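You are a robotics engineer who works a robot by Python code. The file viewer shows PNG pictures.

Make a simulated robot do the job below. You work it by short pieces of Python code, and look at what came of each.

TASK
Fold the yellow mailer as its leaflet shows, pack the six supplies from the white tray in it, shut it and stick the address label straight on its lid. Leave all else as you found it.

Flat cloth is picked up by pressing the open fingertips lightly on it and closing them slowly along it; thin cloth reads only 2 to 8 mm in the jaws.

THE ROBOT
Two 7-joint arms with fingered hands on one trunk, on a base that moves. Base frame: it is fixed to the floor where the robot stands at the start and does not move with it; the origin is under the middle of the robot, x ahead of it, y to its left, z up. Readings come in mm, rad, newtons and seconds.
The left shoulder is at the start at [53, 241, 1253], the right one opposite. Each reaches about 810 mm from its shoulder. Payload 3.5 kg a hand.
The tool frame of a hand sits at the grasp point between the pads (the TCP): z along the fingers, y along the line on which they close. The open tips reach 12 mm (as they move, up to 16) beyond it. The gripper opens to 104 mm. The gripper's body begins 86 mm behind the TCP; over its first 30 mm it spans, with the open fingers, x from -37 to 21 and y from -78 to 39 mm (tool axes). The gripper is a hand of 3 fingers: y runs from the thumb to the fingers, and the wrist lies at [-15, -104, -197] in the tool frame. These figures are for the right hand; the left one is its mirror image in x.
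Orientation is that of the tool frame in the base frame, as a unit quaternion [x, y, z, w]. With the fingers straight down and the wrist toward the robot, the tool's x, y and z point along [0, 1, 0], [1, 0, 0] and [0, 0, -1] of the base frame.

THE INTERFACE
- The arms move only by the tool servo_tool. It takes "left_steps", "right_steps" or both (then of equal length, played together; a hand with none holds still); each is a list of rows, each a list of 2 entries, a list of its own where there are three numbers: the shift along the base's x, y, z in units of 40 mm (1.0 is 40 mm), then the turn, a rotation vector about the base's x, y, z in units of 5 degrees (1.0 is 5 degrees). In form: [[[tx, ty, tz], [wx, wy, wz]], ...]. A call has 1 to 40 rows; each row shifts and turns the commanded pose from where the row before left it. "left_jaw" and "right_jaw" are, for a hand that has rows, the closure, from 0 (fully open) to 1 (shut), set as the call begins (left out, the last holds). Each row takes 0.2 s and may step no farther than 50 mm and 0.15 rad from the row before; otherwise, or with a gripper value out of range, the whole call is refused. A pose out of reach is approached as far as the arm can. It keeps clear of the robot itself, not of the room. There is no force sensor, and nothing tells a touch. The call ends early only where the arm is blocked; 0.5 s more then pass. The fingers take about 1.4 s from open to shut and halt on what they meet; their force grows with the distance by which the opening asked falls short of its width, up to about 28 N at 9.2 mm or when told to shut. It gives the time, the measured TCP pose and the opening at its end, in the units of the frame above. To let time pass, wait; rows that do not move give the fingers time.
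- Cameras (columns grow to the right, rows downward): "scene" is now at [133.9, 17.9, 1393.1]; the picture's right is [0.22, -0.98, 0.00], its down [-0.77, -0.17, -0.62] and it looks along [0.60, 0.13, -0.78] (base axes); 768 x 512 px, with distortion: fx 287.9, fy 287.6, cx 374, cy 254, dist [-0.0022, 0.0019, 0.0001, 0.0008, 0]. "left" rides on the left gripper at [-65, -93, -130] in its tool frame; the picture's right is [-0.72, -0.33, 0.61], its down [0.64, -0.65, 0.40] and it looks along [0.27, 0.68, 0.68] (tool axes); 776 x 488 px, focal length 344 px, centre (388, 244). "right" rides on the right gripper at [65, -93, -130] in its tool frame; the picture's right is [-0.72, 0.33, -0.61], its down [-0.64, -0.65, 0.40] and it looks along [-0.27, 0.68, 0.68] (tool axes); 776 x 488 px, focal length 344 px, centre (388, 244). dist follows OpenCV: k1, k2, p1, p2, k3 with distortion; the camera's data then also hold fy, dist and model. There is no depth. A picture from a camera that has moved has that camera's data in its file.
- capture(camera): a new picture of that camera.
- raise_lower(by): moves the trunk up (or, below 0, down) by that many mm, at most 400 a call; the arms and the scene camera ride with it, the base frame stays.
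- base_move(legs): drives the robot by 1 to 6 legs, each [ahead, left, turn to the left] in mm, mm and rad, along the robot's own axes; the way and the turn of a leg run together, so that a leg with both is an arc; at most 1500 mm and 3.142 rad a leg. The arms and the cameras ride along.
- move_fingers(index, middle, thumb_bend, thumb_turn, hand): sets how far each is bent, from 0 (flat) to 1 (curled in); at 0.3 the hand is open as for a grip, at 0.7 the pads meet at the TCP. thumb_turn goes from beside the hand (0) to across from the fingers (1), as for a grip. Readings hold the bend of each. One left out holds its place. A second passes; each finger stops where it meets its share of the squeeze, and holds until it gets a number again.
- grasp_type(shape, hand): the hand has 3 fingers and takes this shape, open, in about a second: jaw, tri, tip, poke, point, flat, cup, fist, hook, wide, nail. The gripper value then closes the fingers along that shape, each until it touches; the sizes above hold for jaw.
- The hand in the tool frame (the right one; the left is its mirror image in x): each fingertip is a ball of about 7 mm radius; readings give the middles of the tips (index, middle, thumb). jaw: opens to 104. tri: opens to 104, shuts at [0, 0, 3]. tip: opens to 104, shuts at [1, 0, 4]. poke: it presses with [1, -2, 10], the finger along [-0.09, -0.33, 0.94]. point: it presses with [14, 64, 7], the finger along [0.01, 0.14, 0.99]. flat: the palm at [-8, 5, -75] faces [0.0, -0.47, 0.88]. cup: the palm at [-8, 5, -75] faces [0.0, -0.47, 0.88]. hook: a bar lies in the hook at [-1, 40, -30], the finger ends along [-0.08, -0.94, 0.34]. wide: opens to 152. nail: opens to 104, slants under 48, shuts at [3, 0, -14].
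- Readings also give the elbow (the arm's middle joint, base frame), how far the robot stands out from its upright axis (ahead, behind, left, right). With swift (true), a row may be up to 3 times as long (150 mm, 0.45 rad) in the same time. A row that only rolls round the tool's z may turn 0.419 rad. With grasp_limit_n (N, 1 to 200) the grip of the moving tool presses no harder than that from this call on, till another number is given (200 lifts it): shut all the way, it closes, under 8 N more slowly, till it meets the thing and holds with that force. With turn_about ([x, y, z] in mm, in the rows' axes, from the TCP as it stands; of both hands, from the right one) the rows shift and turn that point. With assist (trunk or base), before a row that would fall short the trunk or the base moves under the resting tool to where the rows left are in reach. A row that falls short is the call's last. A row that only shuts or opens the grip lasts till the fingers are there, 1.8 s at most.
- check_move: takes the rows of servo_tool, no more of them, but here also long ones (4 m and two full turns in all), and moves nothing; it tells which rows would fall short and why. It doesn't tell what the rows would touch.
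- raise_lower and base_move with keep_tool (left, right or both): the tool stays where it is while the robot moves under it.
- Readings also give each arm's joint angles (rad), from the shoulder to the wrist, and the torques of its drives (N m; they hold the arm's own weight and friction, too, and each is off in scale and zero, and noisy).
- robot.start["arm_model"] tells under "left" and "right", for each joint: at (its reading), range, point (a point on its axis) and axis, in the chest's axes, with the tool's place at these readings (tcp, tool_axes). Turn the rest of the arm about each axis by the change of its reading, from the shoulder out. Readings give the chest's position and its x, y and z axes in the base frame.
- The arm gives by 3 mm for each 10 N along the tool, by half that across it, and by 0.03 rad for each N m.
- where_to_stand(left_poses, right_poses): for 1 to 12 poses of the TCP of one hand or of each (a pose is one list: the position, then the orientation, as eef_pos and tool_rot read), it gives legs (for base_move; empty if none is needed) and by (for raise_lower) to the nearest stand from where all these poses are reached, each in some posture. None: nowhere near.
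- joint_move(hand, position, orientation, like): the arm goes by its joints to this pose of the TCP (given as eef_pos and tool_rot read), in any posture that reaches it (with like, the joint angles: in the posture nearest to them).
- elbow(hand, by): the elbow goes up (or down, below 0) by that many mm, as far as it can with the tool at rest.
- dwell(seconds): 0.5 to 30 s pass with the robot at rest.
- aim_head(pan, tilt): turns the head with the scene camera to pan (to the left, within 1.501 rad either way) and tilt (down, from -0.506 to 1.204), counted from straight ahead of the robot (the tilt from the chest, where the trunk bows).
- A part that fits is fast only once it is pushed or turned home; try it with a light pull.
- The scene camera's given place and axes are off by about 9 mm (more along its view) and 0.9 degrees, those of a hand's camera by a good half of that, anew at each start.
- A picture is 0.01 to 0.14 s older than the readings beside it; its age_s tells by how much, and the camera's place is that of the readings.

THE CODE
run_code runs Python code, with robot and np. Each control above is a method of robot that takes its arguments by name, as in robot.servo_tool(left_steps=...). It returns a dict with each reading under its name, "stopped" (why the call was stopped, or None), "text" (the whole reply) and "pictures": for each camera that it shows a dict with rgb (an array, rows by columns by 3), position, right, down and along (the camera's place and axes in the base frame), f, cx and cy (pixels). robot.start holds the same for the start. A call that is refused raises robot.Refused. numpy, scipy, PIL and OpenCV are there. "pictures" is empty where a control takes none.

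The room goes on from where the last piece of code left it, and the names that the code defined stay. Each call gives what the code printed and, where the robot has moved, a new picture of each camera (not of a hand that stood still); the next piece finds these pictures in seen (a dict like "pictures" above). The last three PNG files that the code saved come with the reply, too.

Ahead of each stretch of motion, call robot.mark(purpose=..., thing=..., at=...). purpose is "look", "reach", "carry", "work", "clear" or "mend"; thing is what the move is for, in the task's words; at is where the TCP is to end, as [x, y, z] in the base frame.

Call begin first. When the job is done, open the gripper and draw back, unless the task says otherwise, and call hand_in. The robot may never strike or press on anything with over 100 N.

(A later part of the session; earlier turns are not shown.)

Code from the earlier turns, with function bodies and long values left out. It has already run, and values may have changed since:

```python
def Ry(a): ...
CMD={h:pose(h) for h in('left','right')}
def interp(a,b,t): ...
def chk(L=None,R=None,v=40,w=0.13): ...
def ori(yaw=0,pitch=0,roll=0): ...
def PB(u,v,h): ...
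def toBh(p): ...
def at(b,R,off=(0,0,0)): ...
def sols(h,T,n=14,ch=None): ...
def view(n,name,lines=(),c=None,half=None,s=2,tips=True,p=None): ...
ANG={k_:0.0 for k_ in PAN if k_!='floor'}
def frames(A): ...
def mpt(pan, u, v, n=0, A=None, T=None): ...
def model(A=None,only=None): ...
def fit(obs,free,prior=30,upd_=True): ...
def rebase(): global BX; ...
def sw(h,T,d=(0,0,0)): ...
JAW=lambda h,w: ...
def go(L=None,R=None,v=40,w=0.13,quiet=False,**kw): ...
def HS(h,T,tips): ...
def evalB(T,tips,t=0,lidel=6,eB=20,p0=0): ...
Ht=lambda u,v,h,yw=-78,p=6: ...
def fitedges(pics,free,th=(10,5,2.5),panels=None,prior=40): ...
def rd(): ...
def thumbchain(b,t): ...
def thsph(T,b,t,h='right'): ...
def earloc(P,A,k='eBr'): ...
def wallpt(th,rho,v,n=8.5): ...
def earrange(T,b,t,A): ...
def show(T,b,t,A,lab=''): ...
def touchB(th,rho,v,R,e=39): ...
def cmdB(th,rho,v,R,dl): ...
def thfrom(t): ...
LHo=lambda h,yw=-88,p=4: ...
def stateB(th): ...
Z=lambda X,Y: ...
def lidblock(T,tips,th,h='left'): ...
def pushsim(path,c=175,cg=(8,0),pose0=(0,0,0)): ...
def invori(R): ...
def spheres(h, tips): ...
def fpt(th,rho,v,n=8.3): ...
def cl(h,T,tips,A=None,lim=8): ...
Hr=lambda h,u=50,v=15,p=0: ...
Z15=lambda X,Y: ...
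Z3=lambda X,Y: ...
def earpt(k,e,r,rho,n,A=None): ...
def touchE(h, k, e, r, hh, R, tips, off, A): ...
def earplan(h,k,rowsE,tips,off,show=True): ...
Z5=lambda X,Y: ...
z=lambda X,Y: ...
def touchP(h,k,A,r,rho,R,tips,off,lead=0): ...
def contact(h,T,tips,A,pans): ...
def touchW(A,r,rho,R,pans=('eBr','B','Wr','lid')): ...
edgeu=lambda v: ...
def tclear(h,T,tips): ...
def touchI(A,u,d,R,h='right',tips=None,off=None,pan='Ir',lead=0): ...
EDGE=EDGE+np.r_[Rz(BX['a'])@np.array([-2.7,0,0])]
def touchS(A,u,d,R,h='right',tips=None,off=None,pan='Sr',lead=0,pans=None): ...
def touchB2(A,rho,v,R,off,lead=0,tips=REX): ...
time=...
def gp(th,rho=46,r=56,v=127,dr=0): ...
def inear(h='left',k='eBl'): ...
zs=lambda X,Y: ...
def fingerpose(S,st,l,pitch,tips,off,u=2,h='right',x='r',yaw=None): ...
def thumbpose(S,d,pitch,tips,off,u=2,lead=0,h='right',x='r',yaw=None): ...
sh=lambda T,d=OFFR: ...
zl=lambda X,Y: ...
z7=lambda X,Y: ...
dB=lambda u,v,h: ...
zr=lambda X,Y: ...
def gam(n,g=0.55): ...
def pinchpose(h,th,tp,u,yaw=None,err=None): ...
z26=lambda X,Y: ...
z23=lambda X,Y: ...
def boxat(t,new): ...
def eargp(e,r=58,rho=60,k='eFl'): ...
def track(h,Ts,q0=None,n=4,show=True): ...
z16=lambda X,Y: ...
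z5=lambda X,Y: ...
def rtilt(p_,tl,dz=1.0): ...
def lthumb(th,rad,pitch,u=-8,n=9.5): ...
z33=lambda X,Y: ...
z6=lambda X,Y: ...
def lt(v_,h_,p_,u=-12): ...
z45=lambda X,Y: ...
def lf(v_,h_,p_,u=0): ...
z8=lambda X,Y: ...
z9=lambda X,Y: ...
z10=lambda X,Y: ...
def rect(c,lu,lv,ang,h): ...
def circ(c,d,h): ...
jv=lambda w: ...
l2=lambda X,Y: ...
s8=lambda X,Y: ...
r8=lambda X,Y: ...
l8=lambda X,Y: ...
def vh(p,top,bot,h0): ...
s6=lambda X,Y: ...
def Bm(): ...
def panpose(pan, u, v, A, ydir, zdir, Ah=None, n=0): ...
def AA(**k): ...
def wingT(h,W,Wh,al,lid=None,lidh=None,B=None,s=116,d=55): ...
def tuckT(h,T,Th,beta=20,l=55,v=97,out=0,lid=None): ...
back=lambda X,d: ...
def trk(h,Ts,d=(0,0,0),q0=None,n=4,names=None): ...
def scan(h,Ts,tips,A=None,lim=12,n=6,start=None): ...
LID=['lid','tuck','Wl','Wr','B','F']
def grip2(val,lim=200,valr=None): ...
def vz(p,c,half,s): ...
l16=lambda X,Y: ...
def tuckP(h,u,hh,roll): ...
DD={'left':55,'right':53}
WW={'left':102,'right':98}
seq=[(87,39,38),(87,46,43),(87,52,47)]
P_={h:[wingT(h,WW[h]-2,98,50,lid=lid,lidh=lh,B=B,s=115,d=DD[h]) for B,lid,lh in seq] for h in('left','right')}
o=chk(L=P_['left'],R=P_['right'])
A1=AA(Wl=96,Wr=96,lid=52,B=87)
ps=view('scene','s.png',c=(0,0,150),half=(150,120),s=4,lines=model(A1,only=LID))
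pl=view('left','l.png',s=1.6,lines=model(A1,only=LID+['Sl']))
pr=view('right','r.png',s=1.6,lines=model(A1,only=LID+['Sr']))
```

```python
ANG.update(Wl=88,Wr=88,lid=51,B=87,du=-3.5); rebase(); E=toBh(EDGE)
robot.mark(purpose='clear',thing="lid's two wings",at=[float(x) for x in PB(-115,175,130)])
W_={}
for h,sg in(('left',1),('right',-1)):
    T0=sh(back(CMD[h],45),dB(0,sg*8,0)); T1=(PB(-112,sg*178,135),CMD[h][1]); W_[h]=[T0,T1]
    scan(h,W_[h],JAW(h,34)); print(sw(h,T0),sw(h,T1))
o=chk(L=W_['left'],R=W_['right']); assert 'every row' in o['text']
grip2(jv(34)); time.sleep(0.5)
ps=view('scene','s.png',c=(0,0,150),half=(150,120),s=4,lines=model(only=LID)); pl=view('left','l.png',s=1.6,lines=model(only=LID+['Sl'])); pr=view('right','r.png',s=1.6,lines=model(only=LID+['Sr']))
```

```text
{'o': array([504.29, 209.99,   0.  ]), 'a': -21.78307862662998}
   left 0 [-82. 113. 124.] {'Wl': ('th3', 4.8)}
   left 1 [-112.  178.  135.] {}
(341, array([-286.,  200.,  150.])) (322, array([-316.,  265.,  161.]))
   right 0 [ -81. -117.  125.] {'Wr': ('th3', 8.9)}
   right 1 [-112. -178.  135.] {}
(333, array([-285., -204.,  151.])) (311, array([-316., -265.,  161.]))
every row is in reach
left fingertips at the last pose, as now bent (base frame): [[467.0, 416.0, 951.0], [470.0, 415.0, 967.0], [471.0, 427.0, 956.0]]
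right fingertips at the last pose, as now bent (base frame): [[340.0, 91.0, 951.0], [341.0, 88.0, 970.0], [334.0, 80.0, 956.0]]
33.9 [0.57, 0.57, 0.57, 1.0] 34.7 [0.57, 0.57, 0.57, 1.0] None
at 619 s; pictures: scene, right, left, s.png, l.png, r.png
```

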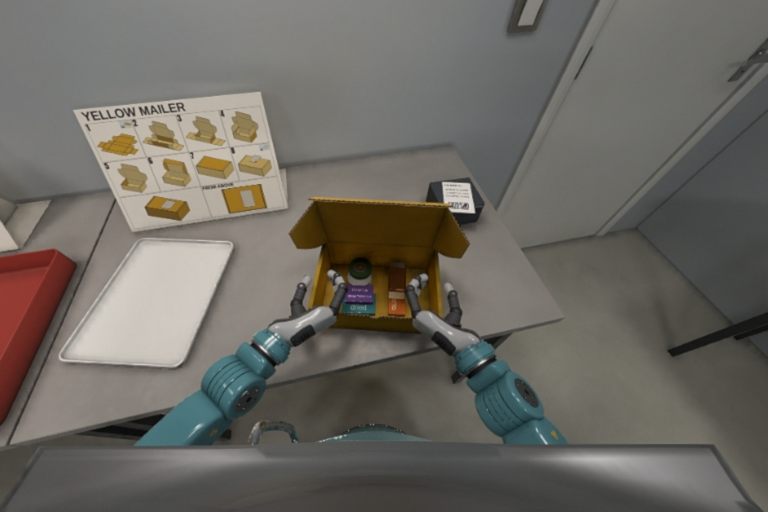

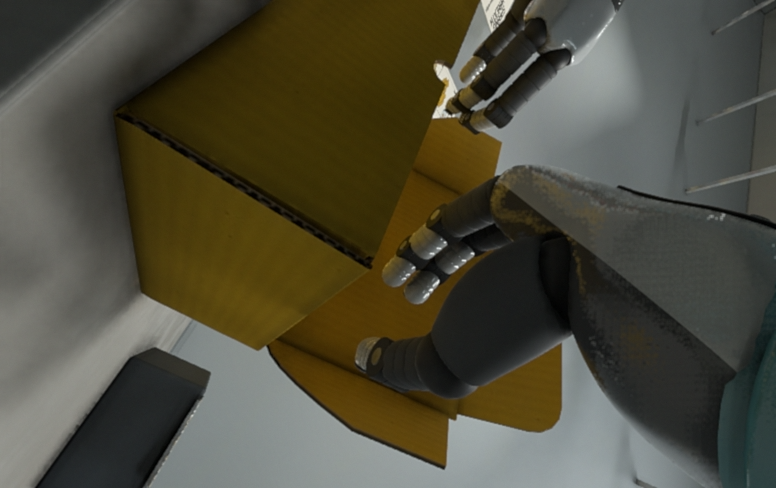

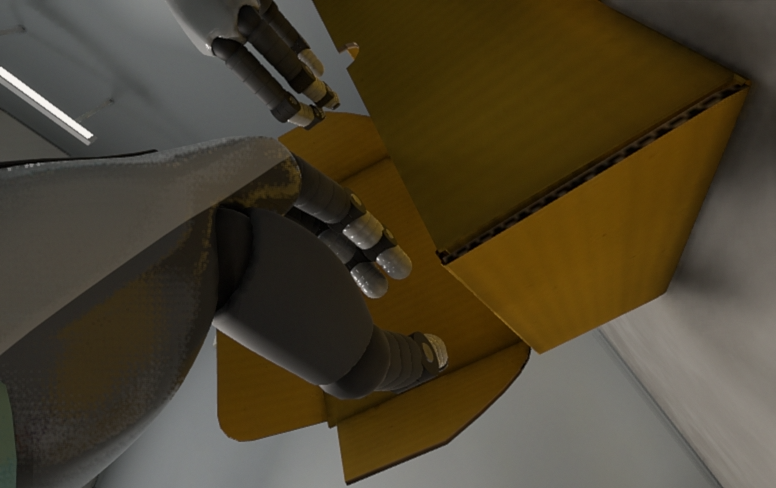

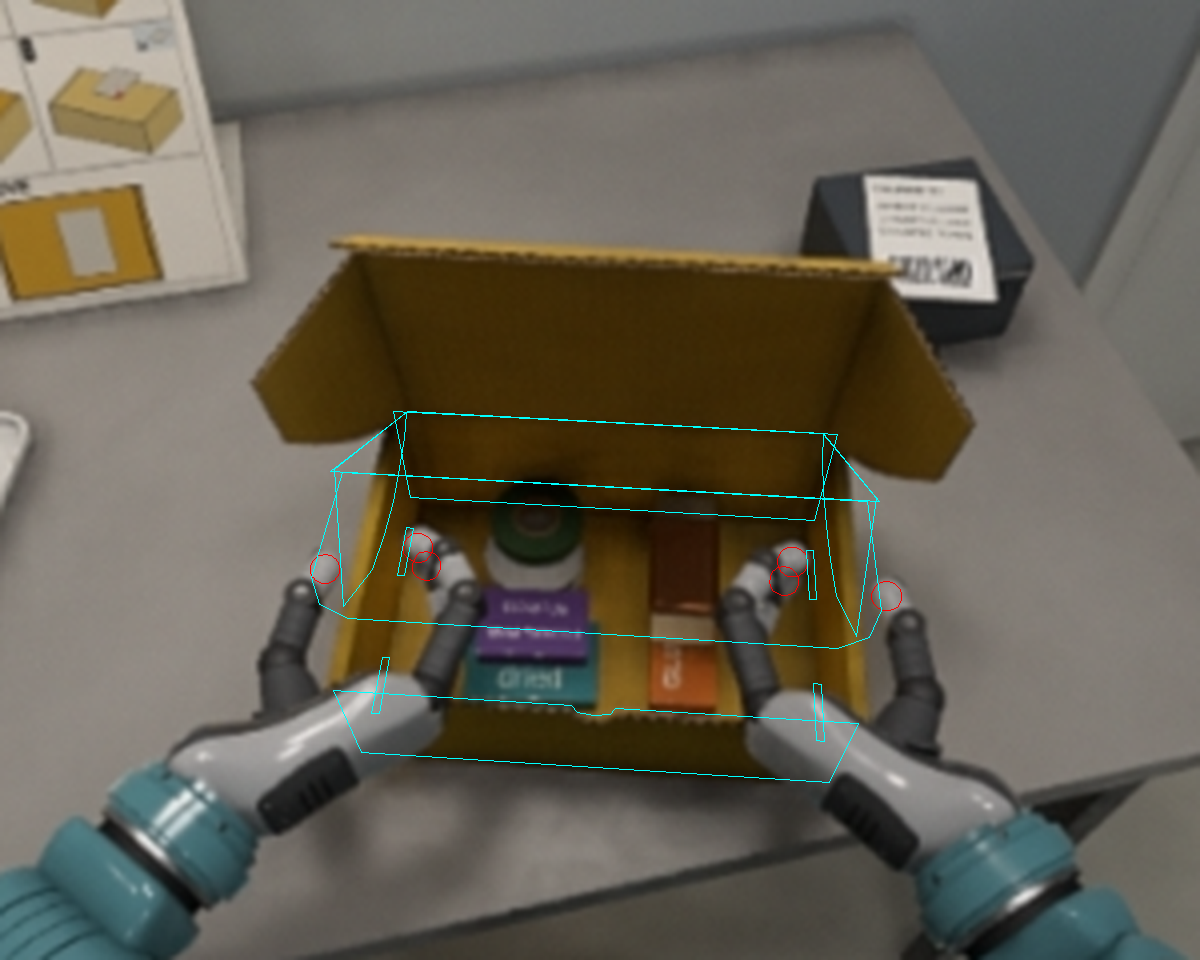

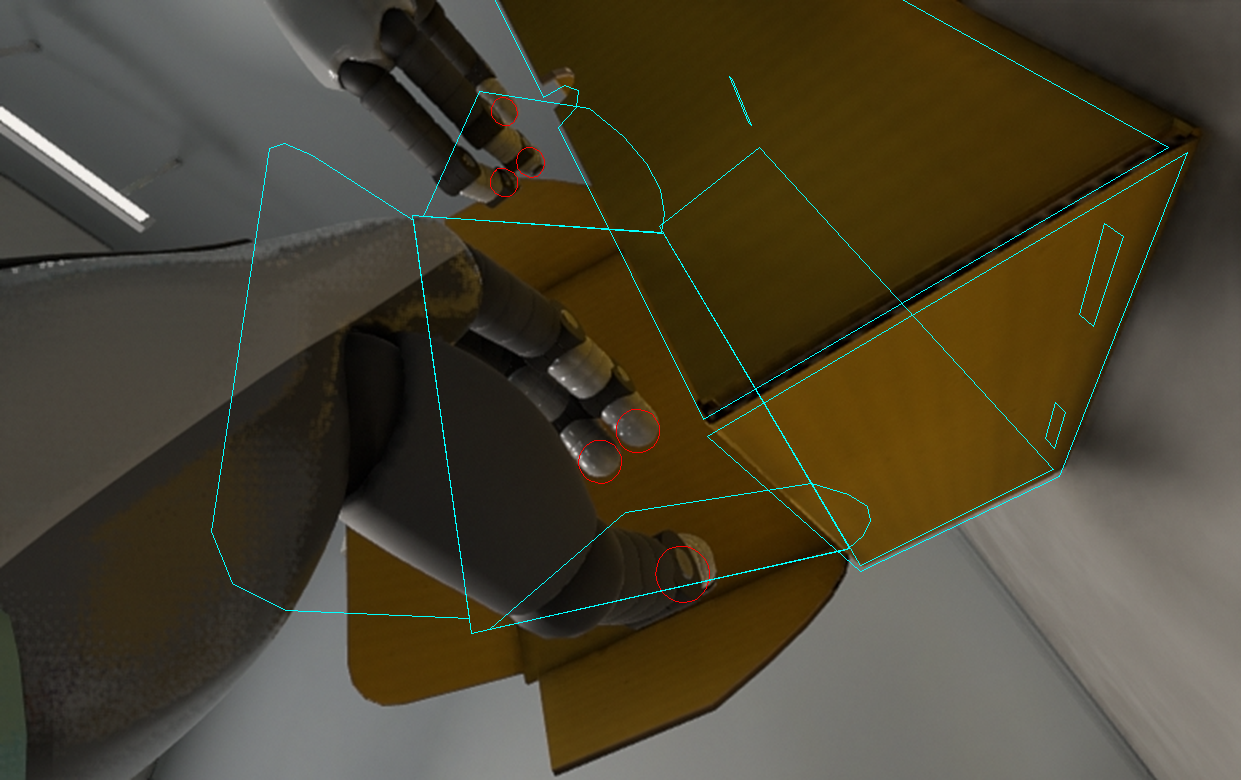

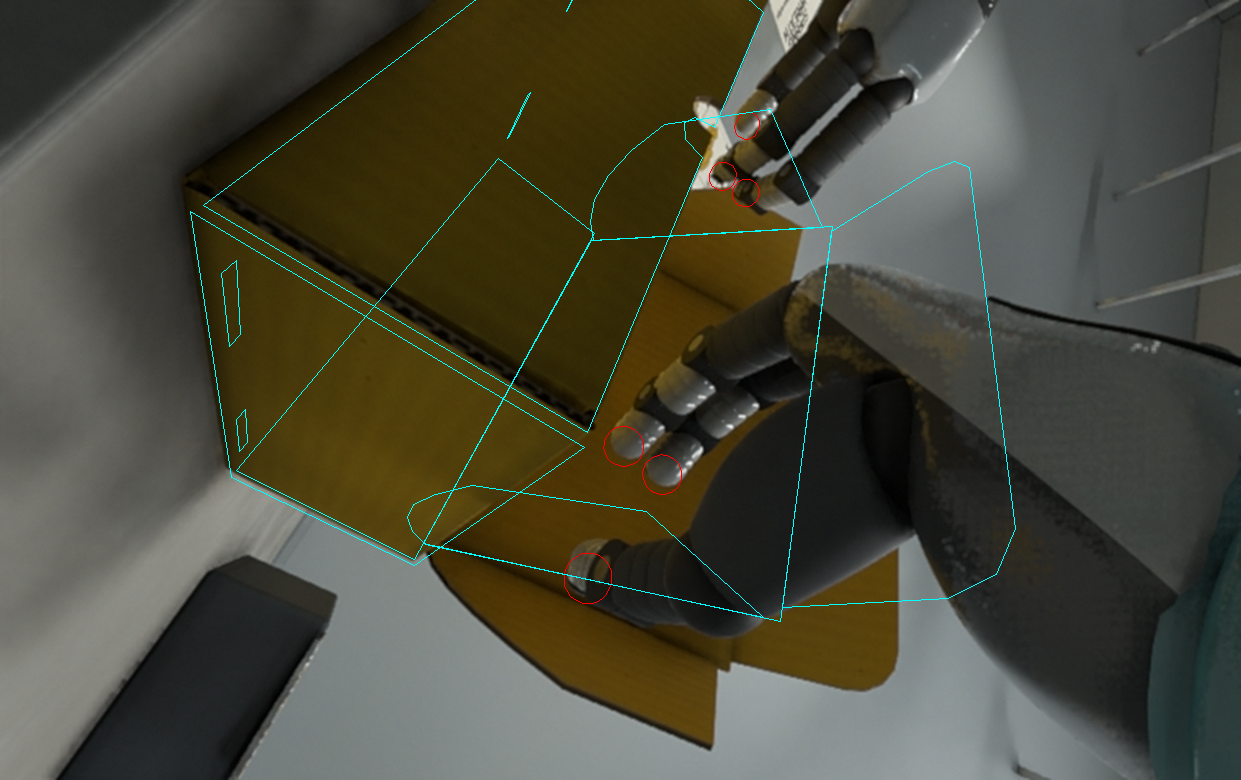

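```python
f4=vz(ps,(0,0,150),(150,120),4)
obs=[(pl,l16(1199,130),('Sl',-86,131,-0.85)),(pl,l16(1066,468),('Sl',86,131,-0.85)),(pl,l16(864,564),('Sl',86,215,-0.85)),(pl,l16(712,420),('Sl',-86,215,-0.85)),(pl,l16(525,684),('lid',332,120)),(pl,l16(716,708),('Wl',240,193.5)),(pl,l16(555,774),('Wl',300,193.5)),
(pr,l16(186,180),('Sr',-86,-131,-0.85)),(pr,l16(225,466),('Sr',86,-131,-0.85)),(pr,l16(412,559),('Sr',86,-215,-0.85)),(pr,l16(592,427),('Sr',-86,-215,-0.85)),(pr,l16(730,670),('lid',332,-120)),(pr,l16(562,688),('Wr',240,-193.5)),(pr,l16(712,749),('Wr',300,-193.5)),
(ps,f4(251,384),('Wl',300,193.5)),(ps,f4(285,441),('Wl',240,193.5)),(ps,f4(974,424),('Wr',300,-193.5)),(ps,f4(938,479),('Wr',240,-193.5)),(ps,f4(610,253),('tuck',409,0))]
ANG.update(Wl=50,Wr=50,lid=15,B=85)
fit(obs,['du','dv','yaw','B','lid','Wl','Wr','tuck'],prior=100)
view('scene','s.png',c=(0,0,150),half=(150,120),s=4,lines=model(only=LID),p=ps); view('left','l.png',s=1.6,lines=model(only=LID+['Sl']),p=pl); view('right','r.png',s=1.6,lines=model(only=LID+['Sr']),p=pr)
```

```text
{'du': -6.5, 'dv': -0.4, 'yaw': -0.6, 'B': 82.6, 'lid': 18.7, 'Wl': 54.6, 'Wr': 56.2, 'tuck': 33.5} res [4.8 3.7 4.1 8.1 1.8 0.2 1.  1.3 6.5 5.5 6.  4.8 0.1 0.8 1.1 1.1 2.6 2.4 0.5]
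at 619 s; pictures: s.png, l.png, r.png
```

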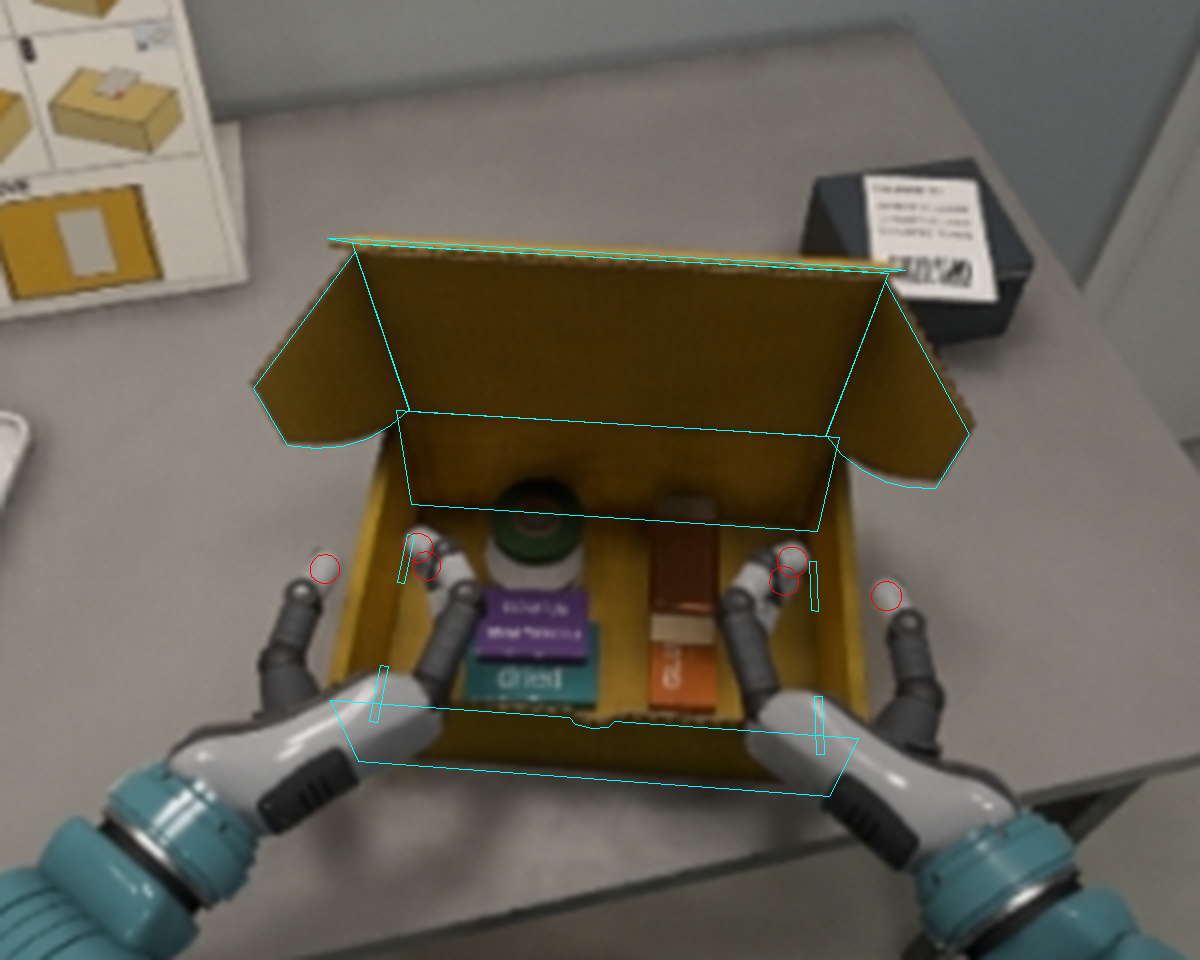

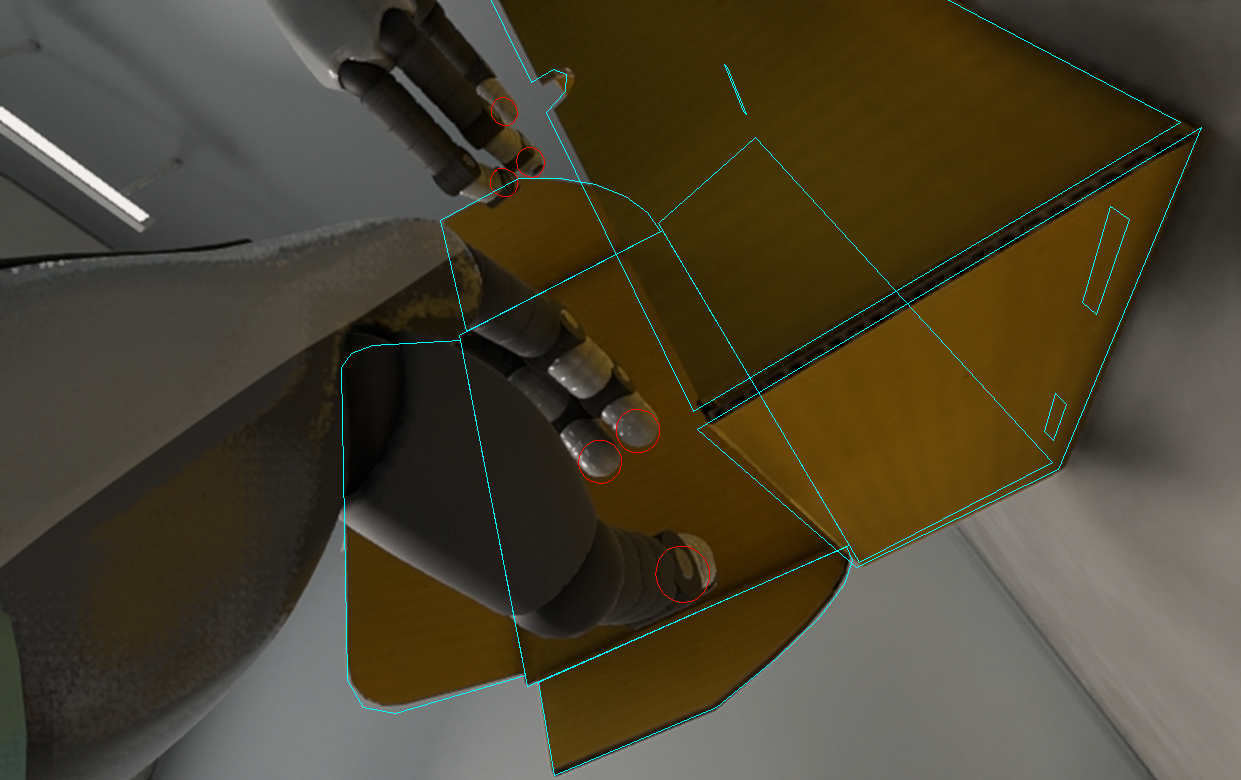

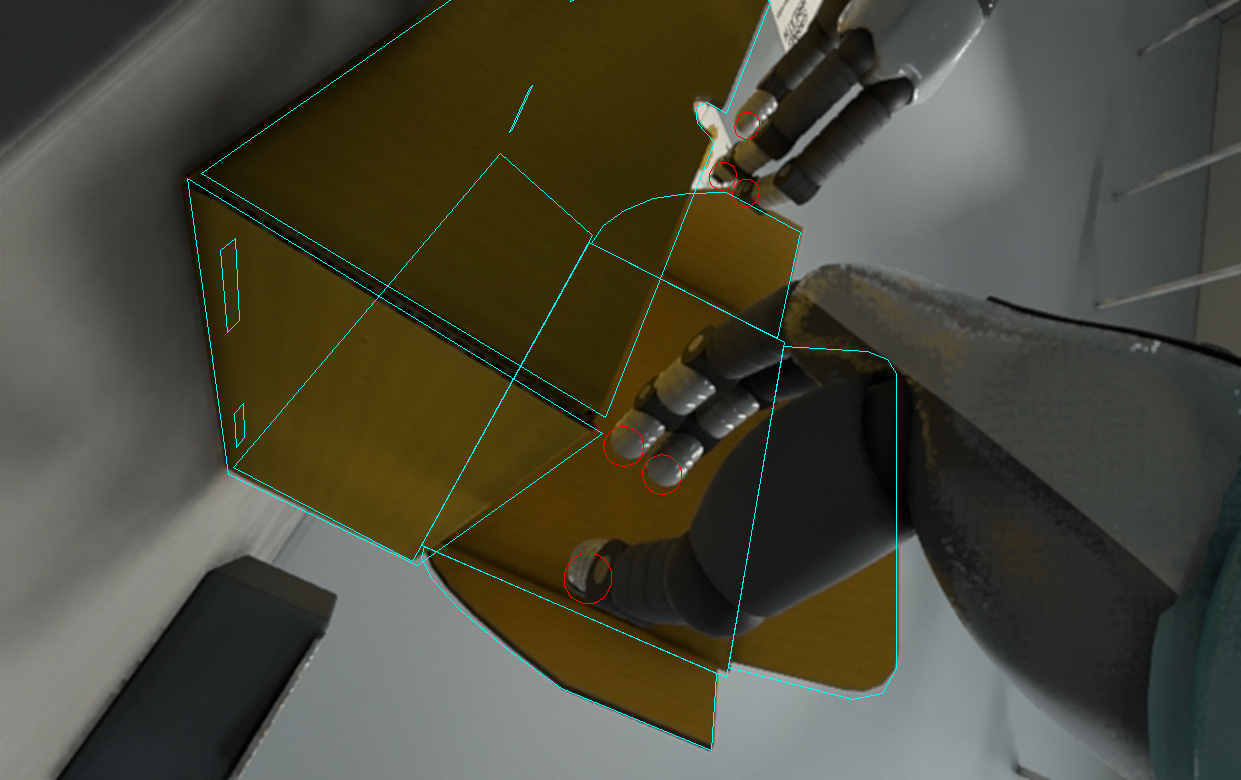

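```python
ANG.update(du=-4.5,B=84.,lid=17.6,Wl=54.5,Wr=55.,tuck=34.)
robot.mark(purpose='mend',thing="lid's two wings, sprung out",at=[float(x) for x in wingT('left',55,57,50)[0]])
P_={}
for h in('left','right'):
    T=wingT(h,55,58,50,s=115); sg=1 if h=='left' else -1
    P_[h]=[(T[0]+dB(-36,sg*22,18),T[1]),T]; scan(h,P_[h],JAW(h,34)); print(sw(h,P_[h][0]))
o=chk(L=P_['left'],R=P_['right']); assert 'every row' in o['text']
go(L=P_['left'],R=P_['right'],v=[30,14]); time.sleep(0.5)
ps=view('scene','s.png',c=(0,0,150),half=(150,120),s=4,lines=model(only=LID)); pl=view('left','l.png',s=1.6,lines=model(only=LID+['Sl'])); pr=view('right','r.png',s=1.6,lines=model(only=LID+['Sr']))
```

```text
left 0 [-15. 173. 206.] {}
   left 1 [ 21. 151. 188.] {}
(357, array([-87., 323., 355.]))
   right 0 [ -18. -174.  206.] {}
   right 1 [  18. -152.  188.] {}
(311, array([ -94., -322.,  355.]))
every row is in reach
left fingertips at the last pose, as now bent (base frame): [[561.0, 330.0, 1000.0], [565.0, 321.0, 1014.0], [601.0, 356.0, 1010.0]]
right fingertips at the last pose, as now bent (base frame): [[462.0, 86.0, 1000.0], [472.0, 89.0, 1015.0], [472.0, 39.0, 1011.0]]
left [ 579.7  343.  1008.6] err [-0.2  1.  -1.5] rot err [0.1 0.3 0.2] w 34.3 q [0.747, 0.911, -0.841, 1.874, -1.429, 0.923, 1.15]
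right [ 465.7   64.1 1010.1] err [ 1.1  2.  -0. ] rot err [ 0.3 -0.4  0. ] w 35.0 q [1.463, 1.147, -1.827, 2.066, 1.862, -0.339, -1.862]
at 622 s; pictures: scene, right, left, s.png, l.png, r.png
```

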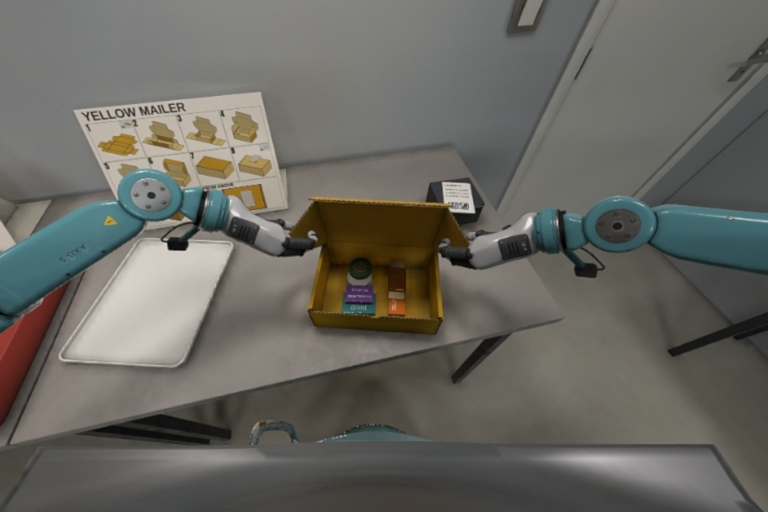

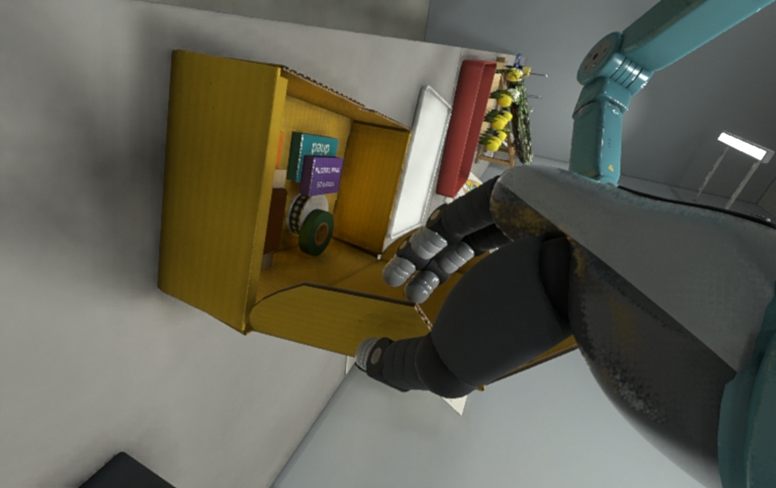

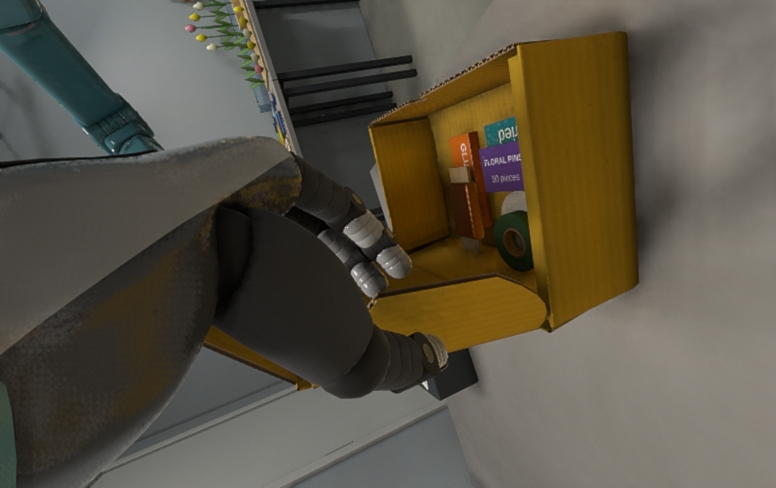

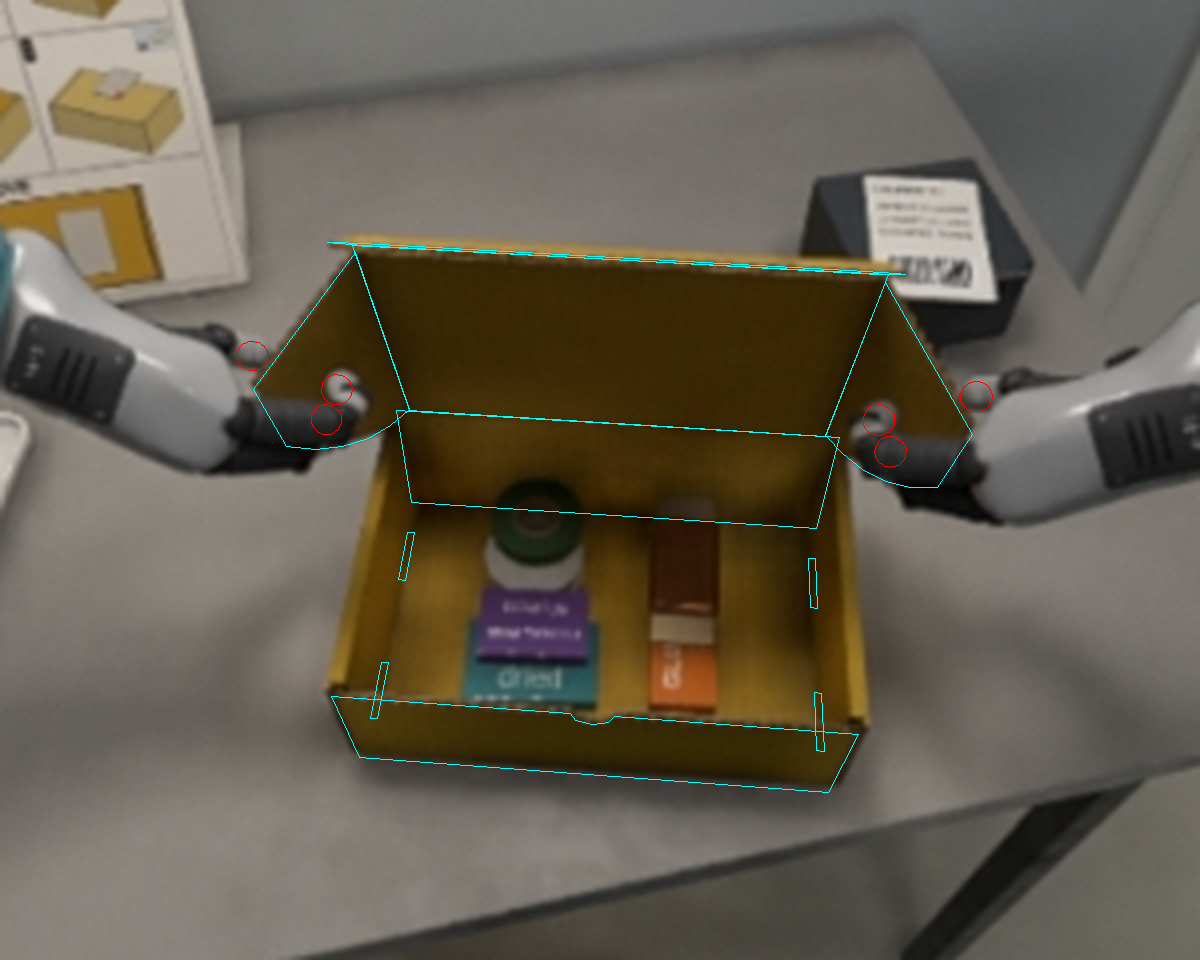

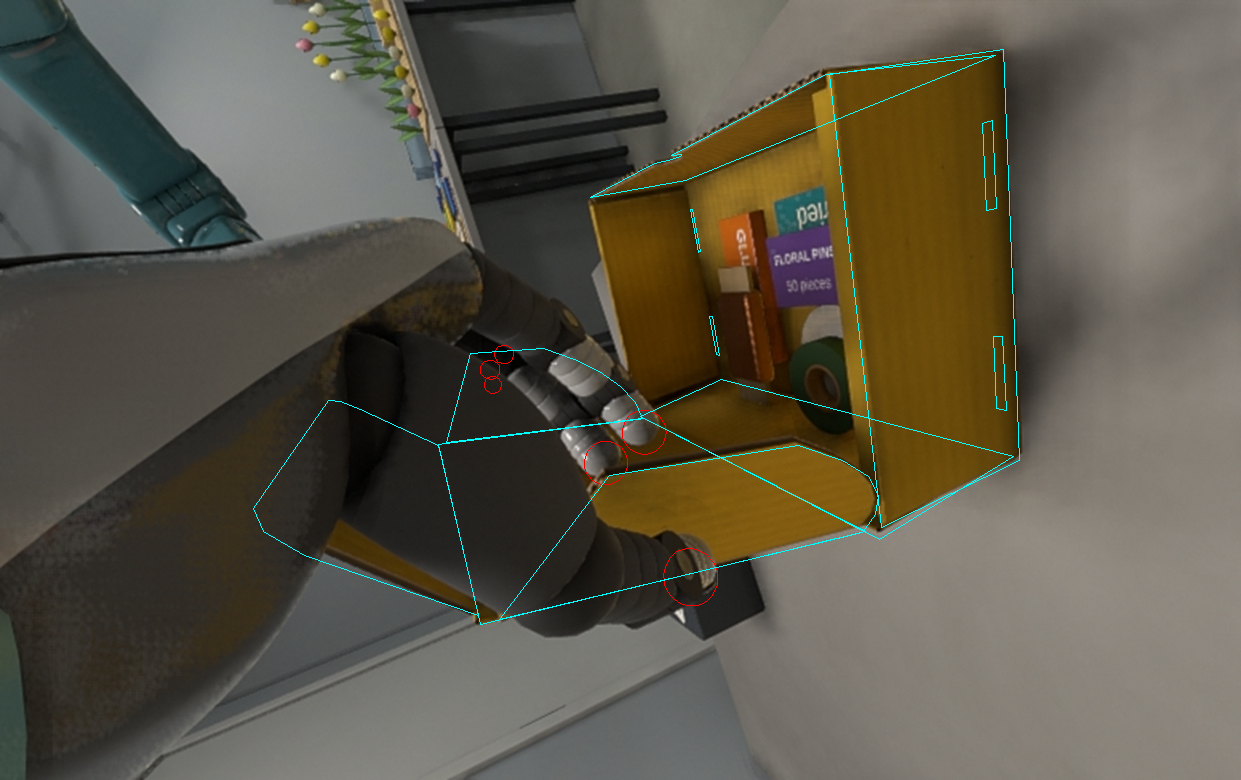

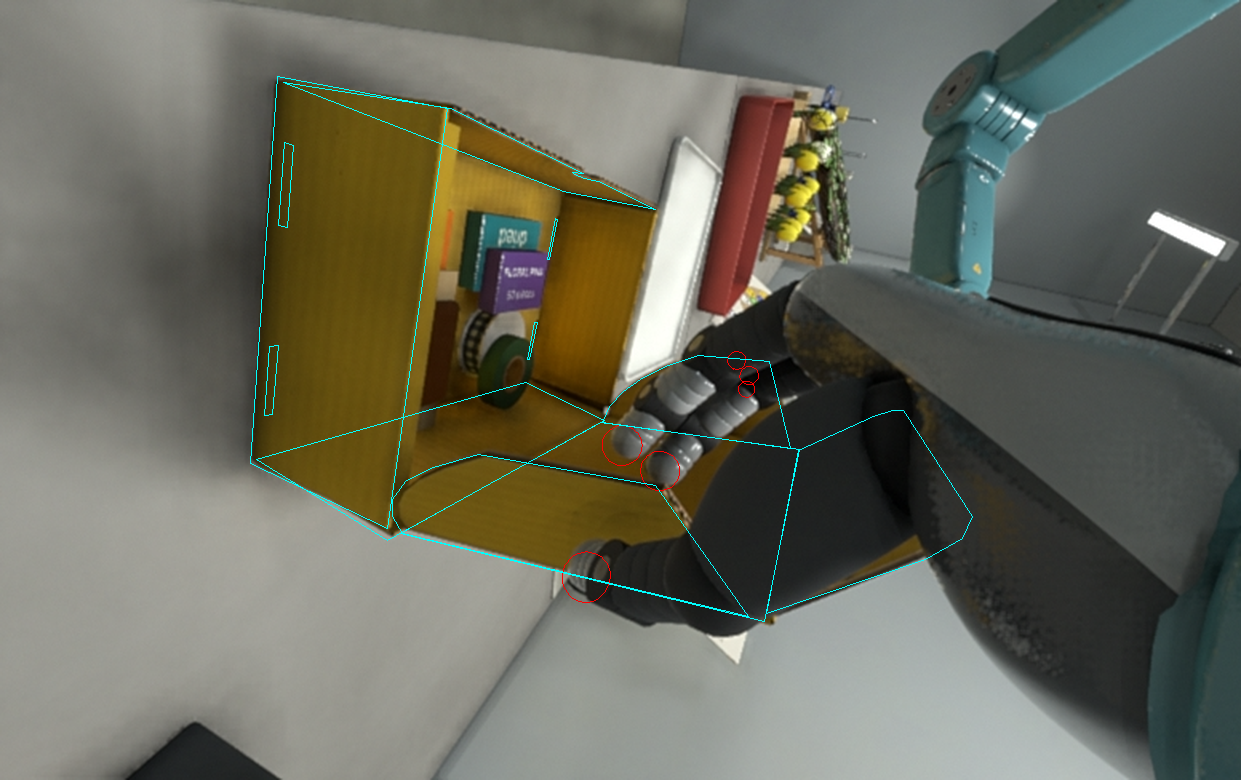

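```python
def cT(phi,T,l=46,w=55,rho=15,gap=1.5,Bw=86,v=0,extra=0):
    A=AA(B=Bw,lid=180-Bw-phi,tuck=T); F_=frames(A)
    th=mpt('tuck',332+l,v,-(0.85+8),A=A)
    Fl=F_['lid']; es=Fl[:3,0]; en=-Fl[:3,2]; o_=mpt('lid',168,v,-(0.85+7.3+gap),A=A); D=w+15
    n_=(th-o_)@en; s_=(th-o_)@es; fi=o_+es*(s_-np.sqrt(D*D-n_*n_))
    y=(fi-th)/D; x=Fl[:3,1].copy(); z=np.cross(x,y); Rm=np.c_[x,y,z]@Ry(rho); 
    return at(th,Bm()@Rm,(0,-w/2-8,3)),A
def stopT(u,v=0,hh=62,roll=0,yaw=-87): return at((u,v,hh),ori(yaw,0,roll))
seqC=[(41,38),(41,55),(41,75),(40,95),(39,112),(30,112),(21,112)]
for rho in (0,20):
    print('rho',rho); Ts=[cT(*a,rho=rho)[0] for a in seqC]
    ss=sols('right',Ts[0],n=10); print([(q.round(1).tolist(),round(m,2)) for q,m,e in ss[:4]])
    q0=trk('right',[wingT('right',98,98,50,lid=4),wingT('right',98,98,50,lid=30),wingT('right',98,98,50,lid=53,lidh=47)],n=5)
    Tm=(PB(-70,-190,215),interp(wingT('right',98,98,50,lid=53,lidh=47),Ts[0],0.45)[1])
    trk('right',[Tm,sh(Ts[0],dB(0,-40,40))]+Ts,q0=q0,n=6)
    for a in seqC: T,A=cT(*a,rho=rho); print('     ',a,cl('right',T,JAW('right',55),dict(A,Wl=88,Wr=88),12))
```

```text
rho 0
[([1.7, 0.2, -1.8, 1.9, -2.0, 1.4, -1.3], np.float64(0.57)), ([1.6, 0.3, -1.7, 1.9, 1.1, -1.5, 1.8], np.float64(0.51))]
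   0 [  35. -112.  203.] [ 0.88  0.83 -1.07  2.22  0.62 -1.02 -0.28] e 0.0 m 0.3 sw (311, array([ -88., -198.,  368.])) elb [-192. -454.  324.]
   1 [ -12. -112.  168.] [ 0.28  0.8  -0.99  2.34 -0.36 -0.81 -0.21] e 0.0 m 0.18 sw (280, array([-195., -197.,  263.])) elb [-299. -457.  249.]
   2 [ -37. -111.  123.] [-0.08  0.67 -0.87  2.09 -1.32 -0.51  0.25] e 0.0 m 0.43 sw (342, array([-240., -196.,  160.])) elb [-383. -431.  217.]
   0 [ -70. -190.  215.] [-0.03  0.34 -0.69  2.51 -0.61 -1.42 -0.14] e 0.216 m 0.0 sw (186, array([-249., -194.,  348.])) elb [-376. -344.  176.]
   1 [-47. -40. 236.] [ 0.32 -0.4  -0.46  2.15 -0.53 -2.01  0.21] e 0.183 m 0.0 sw (347, array([-97., -54., 453.])) elb [-292. -125.  210.]
   2 [-47.   0. 196.] [ 0.36 -0.4  -0.52  1.97 -0.47 -2.01  0.37] e 0.164 m 0.0 sw (376, array([-97., -14., 413.])) elb [-284. -123.  214.]
   3 [-48.   0. 189.] [ 0.38 -0.24 -0.71  2.05 -0.42 -1.99  0.56] e 0.04 m 0.01 sw (351, array([-138.,  -14.,  393.])) elb [-274. -164.  199.]
   4 [-45.  -0. 179.] [ 0.25 -0.19 -0.79  2.11 -0.58 -1.79  0.58] e 0.0 m 0.21 sw (338, array([-170.,  -14.,  364.])) elb [-308. -178.  184.]
   5 [-39.  -0. 167.] [ 0.2  -0.13 -0.84  2.1  -0.65 -1.65  0.66] e 0.0 m 0.27 sw (339, array([-184.,  -14.,  336.])) elb [-323. -197.  176.]
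   6 [-29.  -0. 156.] [ 0.23 -0.1  -0.84  2.06 -0.62 -1.62  0.71] e 0.0 m 0.3 sw (349, array([-175.,  -14.,  324.])) elb [-314. -206.  176.]
   7 [-39.  -0. 138.] [ 0.11 -0.02 -0.92  2.05 -0.8  -1.43  0.84] e 0.0 m 0.38 sw (352, array([-209.,  -13.,  281.])) elb [-348. -229.  168.]
   8 [-46.   0. 117.] [ 0.04  0.05 -0.99  1.97 -1.02 -1.28  1.04] e 0.0 m 0.45 sw (369, array([-237.,  -13.,  232.])) elb [-369. -250.  165.]
      (41, 38) {'lid': ('idx3', 0.6), 'tuck': ('th3', 0.0)}
      (41, 55) {'lid': ('idx3', 0.7), 'tuck': ('th3', 0.0)}
      (41, 75) {'lid': ('idx3', 0.8), 'tuck': ('th3', -0.0)}
      (40, 95) {'lid': ('idx3', 0.9), 'tuck': ('th3', 0.0)}
      (39, 112) {'lid': ('idx3', 0.9), 'tuck': ('th3', 0.0)}
      (30, 112) {'lid': ('idx3', 0.9), 'tuck': ('th3', 0.0)}
      (21, 112) {'lid': ('idx3', 0.9), 'tuck': ('th3', 0.0)}
rho 20
[([1.3, 0.5, -1.5, 2.1, 0.8, -1.4, 1.8], np.float64(0.39)), ([1.4, 0.5, -1.6, 2.1, -2.3, 1.4, -1.3], np.float64(0.39)), ([0.4, -0.1, -0.6, 2.1, 0.1, -2.0, 0.9], np.float64(0.03)), ([0.3, -0.4, -0.4, 2.1, -0.2, -2.0, 0.5], np.float64(0.01))]
   0 [  35. -112.  203.] [ 0.88  0.83 -1.07  2.22  0.62 -1.02 -0.28] e 0.0 m 0.3 sw (311, array([ -88., -198.,  368.])) elb [-192. -454.  324.]
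   1 [ -12. -112.  168.] [ 0.28  0.8  -0.99  2.34 -0.36 -0.81 -0.21] e 0.0 m 0.18 sw (280, array([-195., -197.,  263.])) elb [-299. -457.  249.]
   2 [ -37. -111.  123.] [-0.08  0.67 -0.87  2.09 -1.32 -0.51  0.25] e 0.0 m 0.43 sw (342, array([-240., -196.,  160.])) elb [-383. -431.  217.]
   0 [ -70. -190.  215.] [ 0.12  0.63 -0.73  2.51 -0.32 -1.36  0.24] e 0.271 m 0.0 sw (180, array([-243., -220.,  353.])) elb [-330. -421.  215.]
   1 [-47. -41. 236.] [ 1.44  0.65 -1.48  2.23  1.   -1.4   1.83] e 0.201 m 0.29 sw (308, array([-102., -122.,  436.])) elb [-112. -401.  419.]
   2 [-47.  -1. 196.] [ 1.32  0.5  -1.49  2.12  0.86 -1.41  1.85] e 0.0 m 0.39 sw (334, array([-102.,  -82.,  396.])) elb [-104. -362.  382.]
   3 [-48.  -1. 188.] [ 1.17  0.49 -1.46  2.22  0.54 -1.53  1.85] e 0.0 m 0.29 sw (310, array([-140.,  -81.,  376.])) elb [-117. -359.  344.]
   4 [-45.  -1. 179.] [ 0.85  0.44 -1.3   2.26  0.15 -1.62  1.63] e 0.0 m 0.25 sw (299, array([-169.,  -81.,  347.])) elb [-164. -351.  271.]
   5 [-39.  -1. 167.] [ 0.31  0.23 -0.89  2.25 -0.24 -1.47  1.09] e 0.0 m 0.27 sw (304, array([-181.,  -81.,  319.])) elb [-286. -301.  181.]
   6 [-29.  -1. 156.] [ 0.26  0.2  -0.83  2.2  -0.25 -1.4   1.03] e 0.0 m 0.31 sw (315, array([-172.,  -81.,  308.])) elb [-298. -294.  177.]
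   7 [-39.  -1. 137.] [ 0.12  0.23 -0.88  2.18 -0.5  -1.18  1.09] e 0.0 m 0.34 sw (321, array([-204.,  -81.,  265.])) elb [-340. -307.  170.]
   8 [-45.  -1. 117.] [ 0.03  0.27 -0.94  2.09 -0.79 -0.98  1.27] e 0.0 m 0.42 sw (341, array([-228.,  -81.,  218.])) elb [-366. -320.  171.]
      (41, 38) {'lid': ('mid3', -2.7), 'tuck': ('th3', 0.0)}
      (41, 55) {'lid': ('mid3', -2.3), 'tuck': ('th3', 0.0)}
      (41, 75) {'lid': ('mid3', -1.7), 'tuck': ('th3', -0.0)}
      (40, 95) {'lid': ('mid3', -1.3), 'tuck': ('th3', 0.0)}
      (39, 112) {'lid': ('mid3', -1.4), 'tuck': ('th3', 0.0)}
      (30, 112) {'lid': ('mid3', -1.4), 'tuck': ('th3', 0.0)}
      (21, 112) {'lid': ('mid3', -1.4), 'tuck': ('th3', 0.0)}
at 622 s; pictures: none, as the robot has not moved
```

```python
grip2(1.0)
robot.mark(purpose='work',thing="lid's two wings",at=[float(x) for x in wingT('left',99,98,50,lid=12)[0]])
seq=[(62,64,14),(78,79,12),(90,90,11.5),(99,98,11.5)]
P_={h:[wingT(h,W,Wh,50,lid=lid,lidh=lid-2,s=115) for W,Wh,lid in seq] for h in('left','right')}
o=chk(L=P_['left'],R=P_['right']); assert 'every row' in o['text']
go(L=P_['left'],R=P_['right'],v=7,w=0.09); time.sleep(0.6)
A1=AA(Wl=98,Wr=98,lid=11.5)
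ps=view('scene','s.png',c=(0,0,150),half=(150,120),s=4,lines=model(A1,only=LID)); pl=view('left','l.png',s=1.6,lines=model(A1,only=LID+['Sl'])); pr=view('right','r.png',s=1.6,lines=model(A1,only=LID+['Sr']))
```

```text
0.1 [0.69, 0.71, 0.7, 1.0] 0.4 [0.71, 0.71, 0.68, 1.0] None
every row is in reach
left fingertips at the last pose, as now bent (base frame): [[564.0, 301.0, 1008.0], [575.0, 297.0, 1021.0], [570.0, 311.0, 1013.0]]
right fingertips at the last pose, as now bent (base frame): [[485.0, 104.0, 1009.0], [495.0, 100.0, 1023.0], [481.0, 93.0, 1014.0]]
left [ 566.2  304.7 1015.5] err [-0.1  1.5 -0.5] rot err [-0.4  0.   0.1] w 0.1 q [0.649, 0.74, -0.857, 2.182, -2.489, 0.956, 2.508]
right [ 484.2   99.1 1015.8] err [ 1.9 -0.2 -0.2] rot err [-0.  -0.1 -0.3] w 0.3 q [1.115, 0.913, -1.463, 2.292, 0.339, -0.915, 0.051]
at 627 s; pictures: scene, right, left, s.png, l.png, r.png
```

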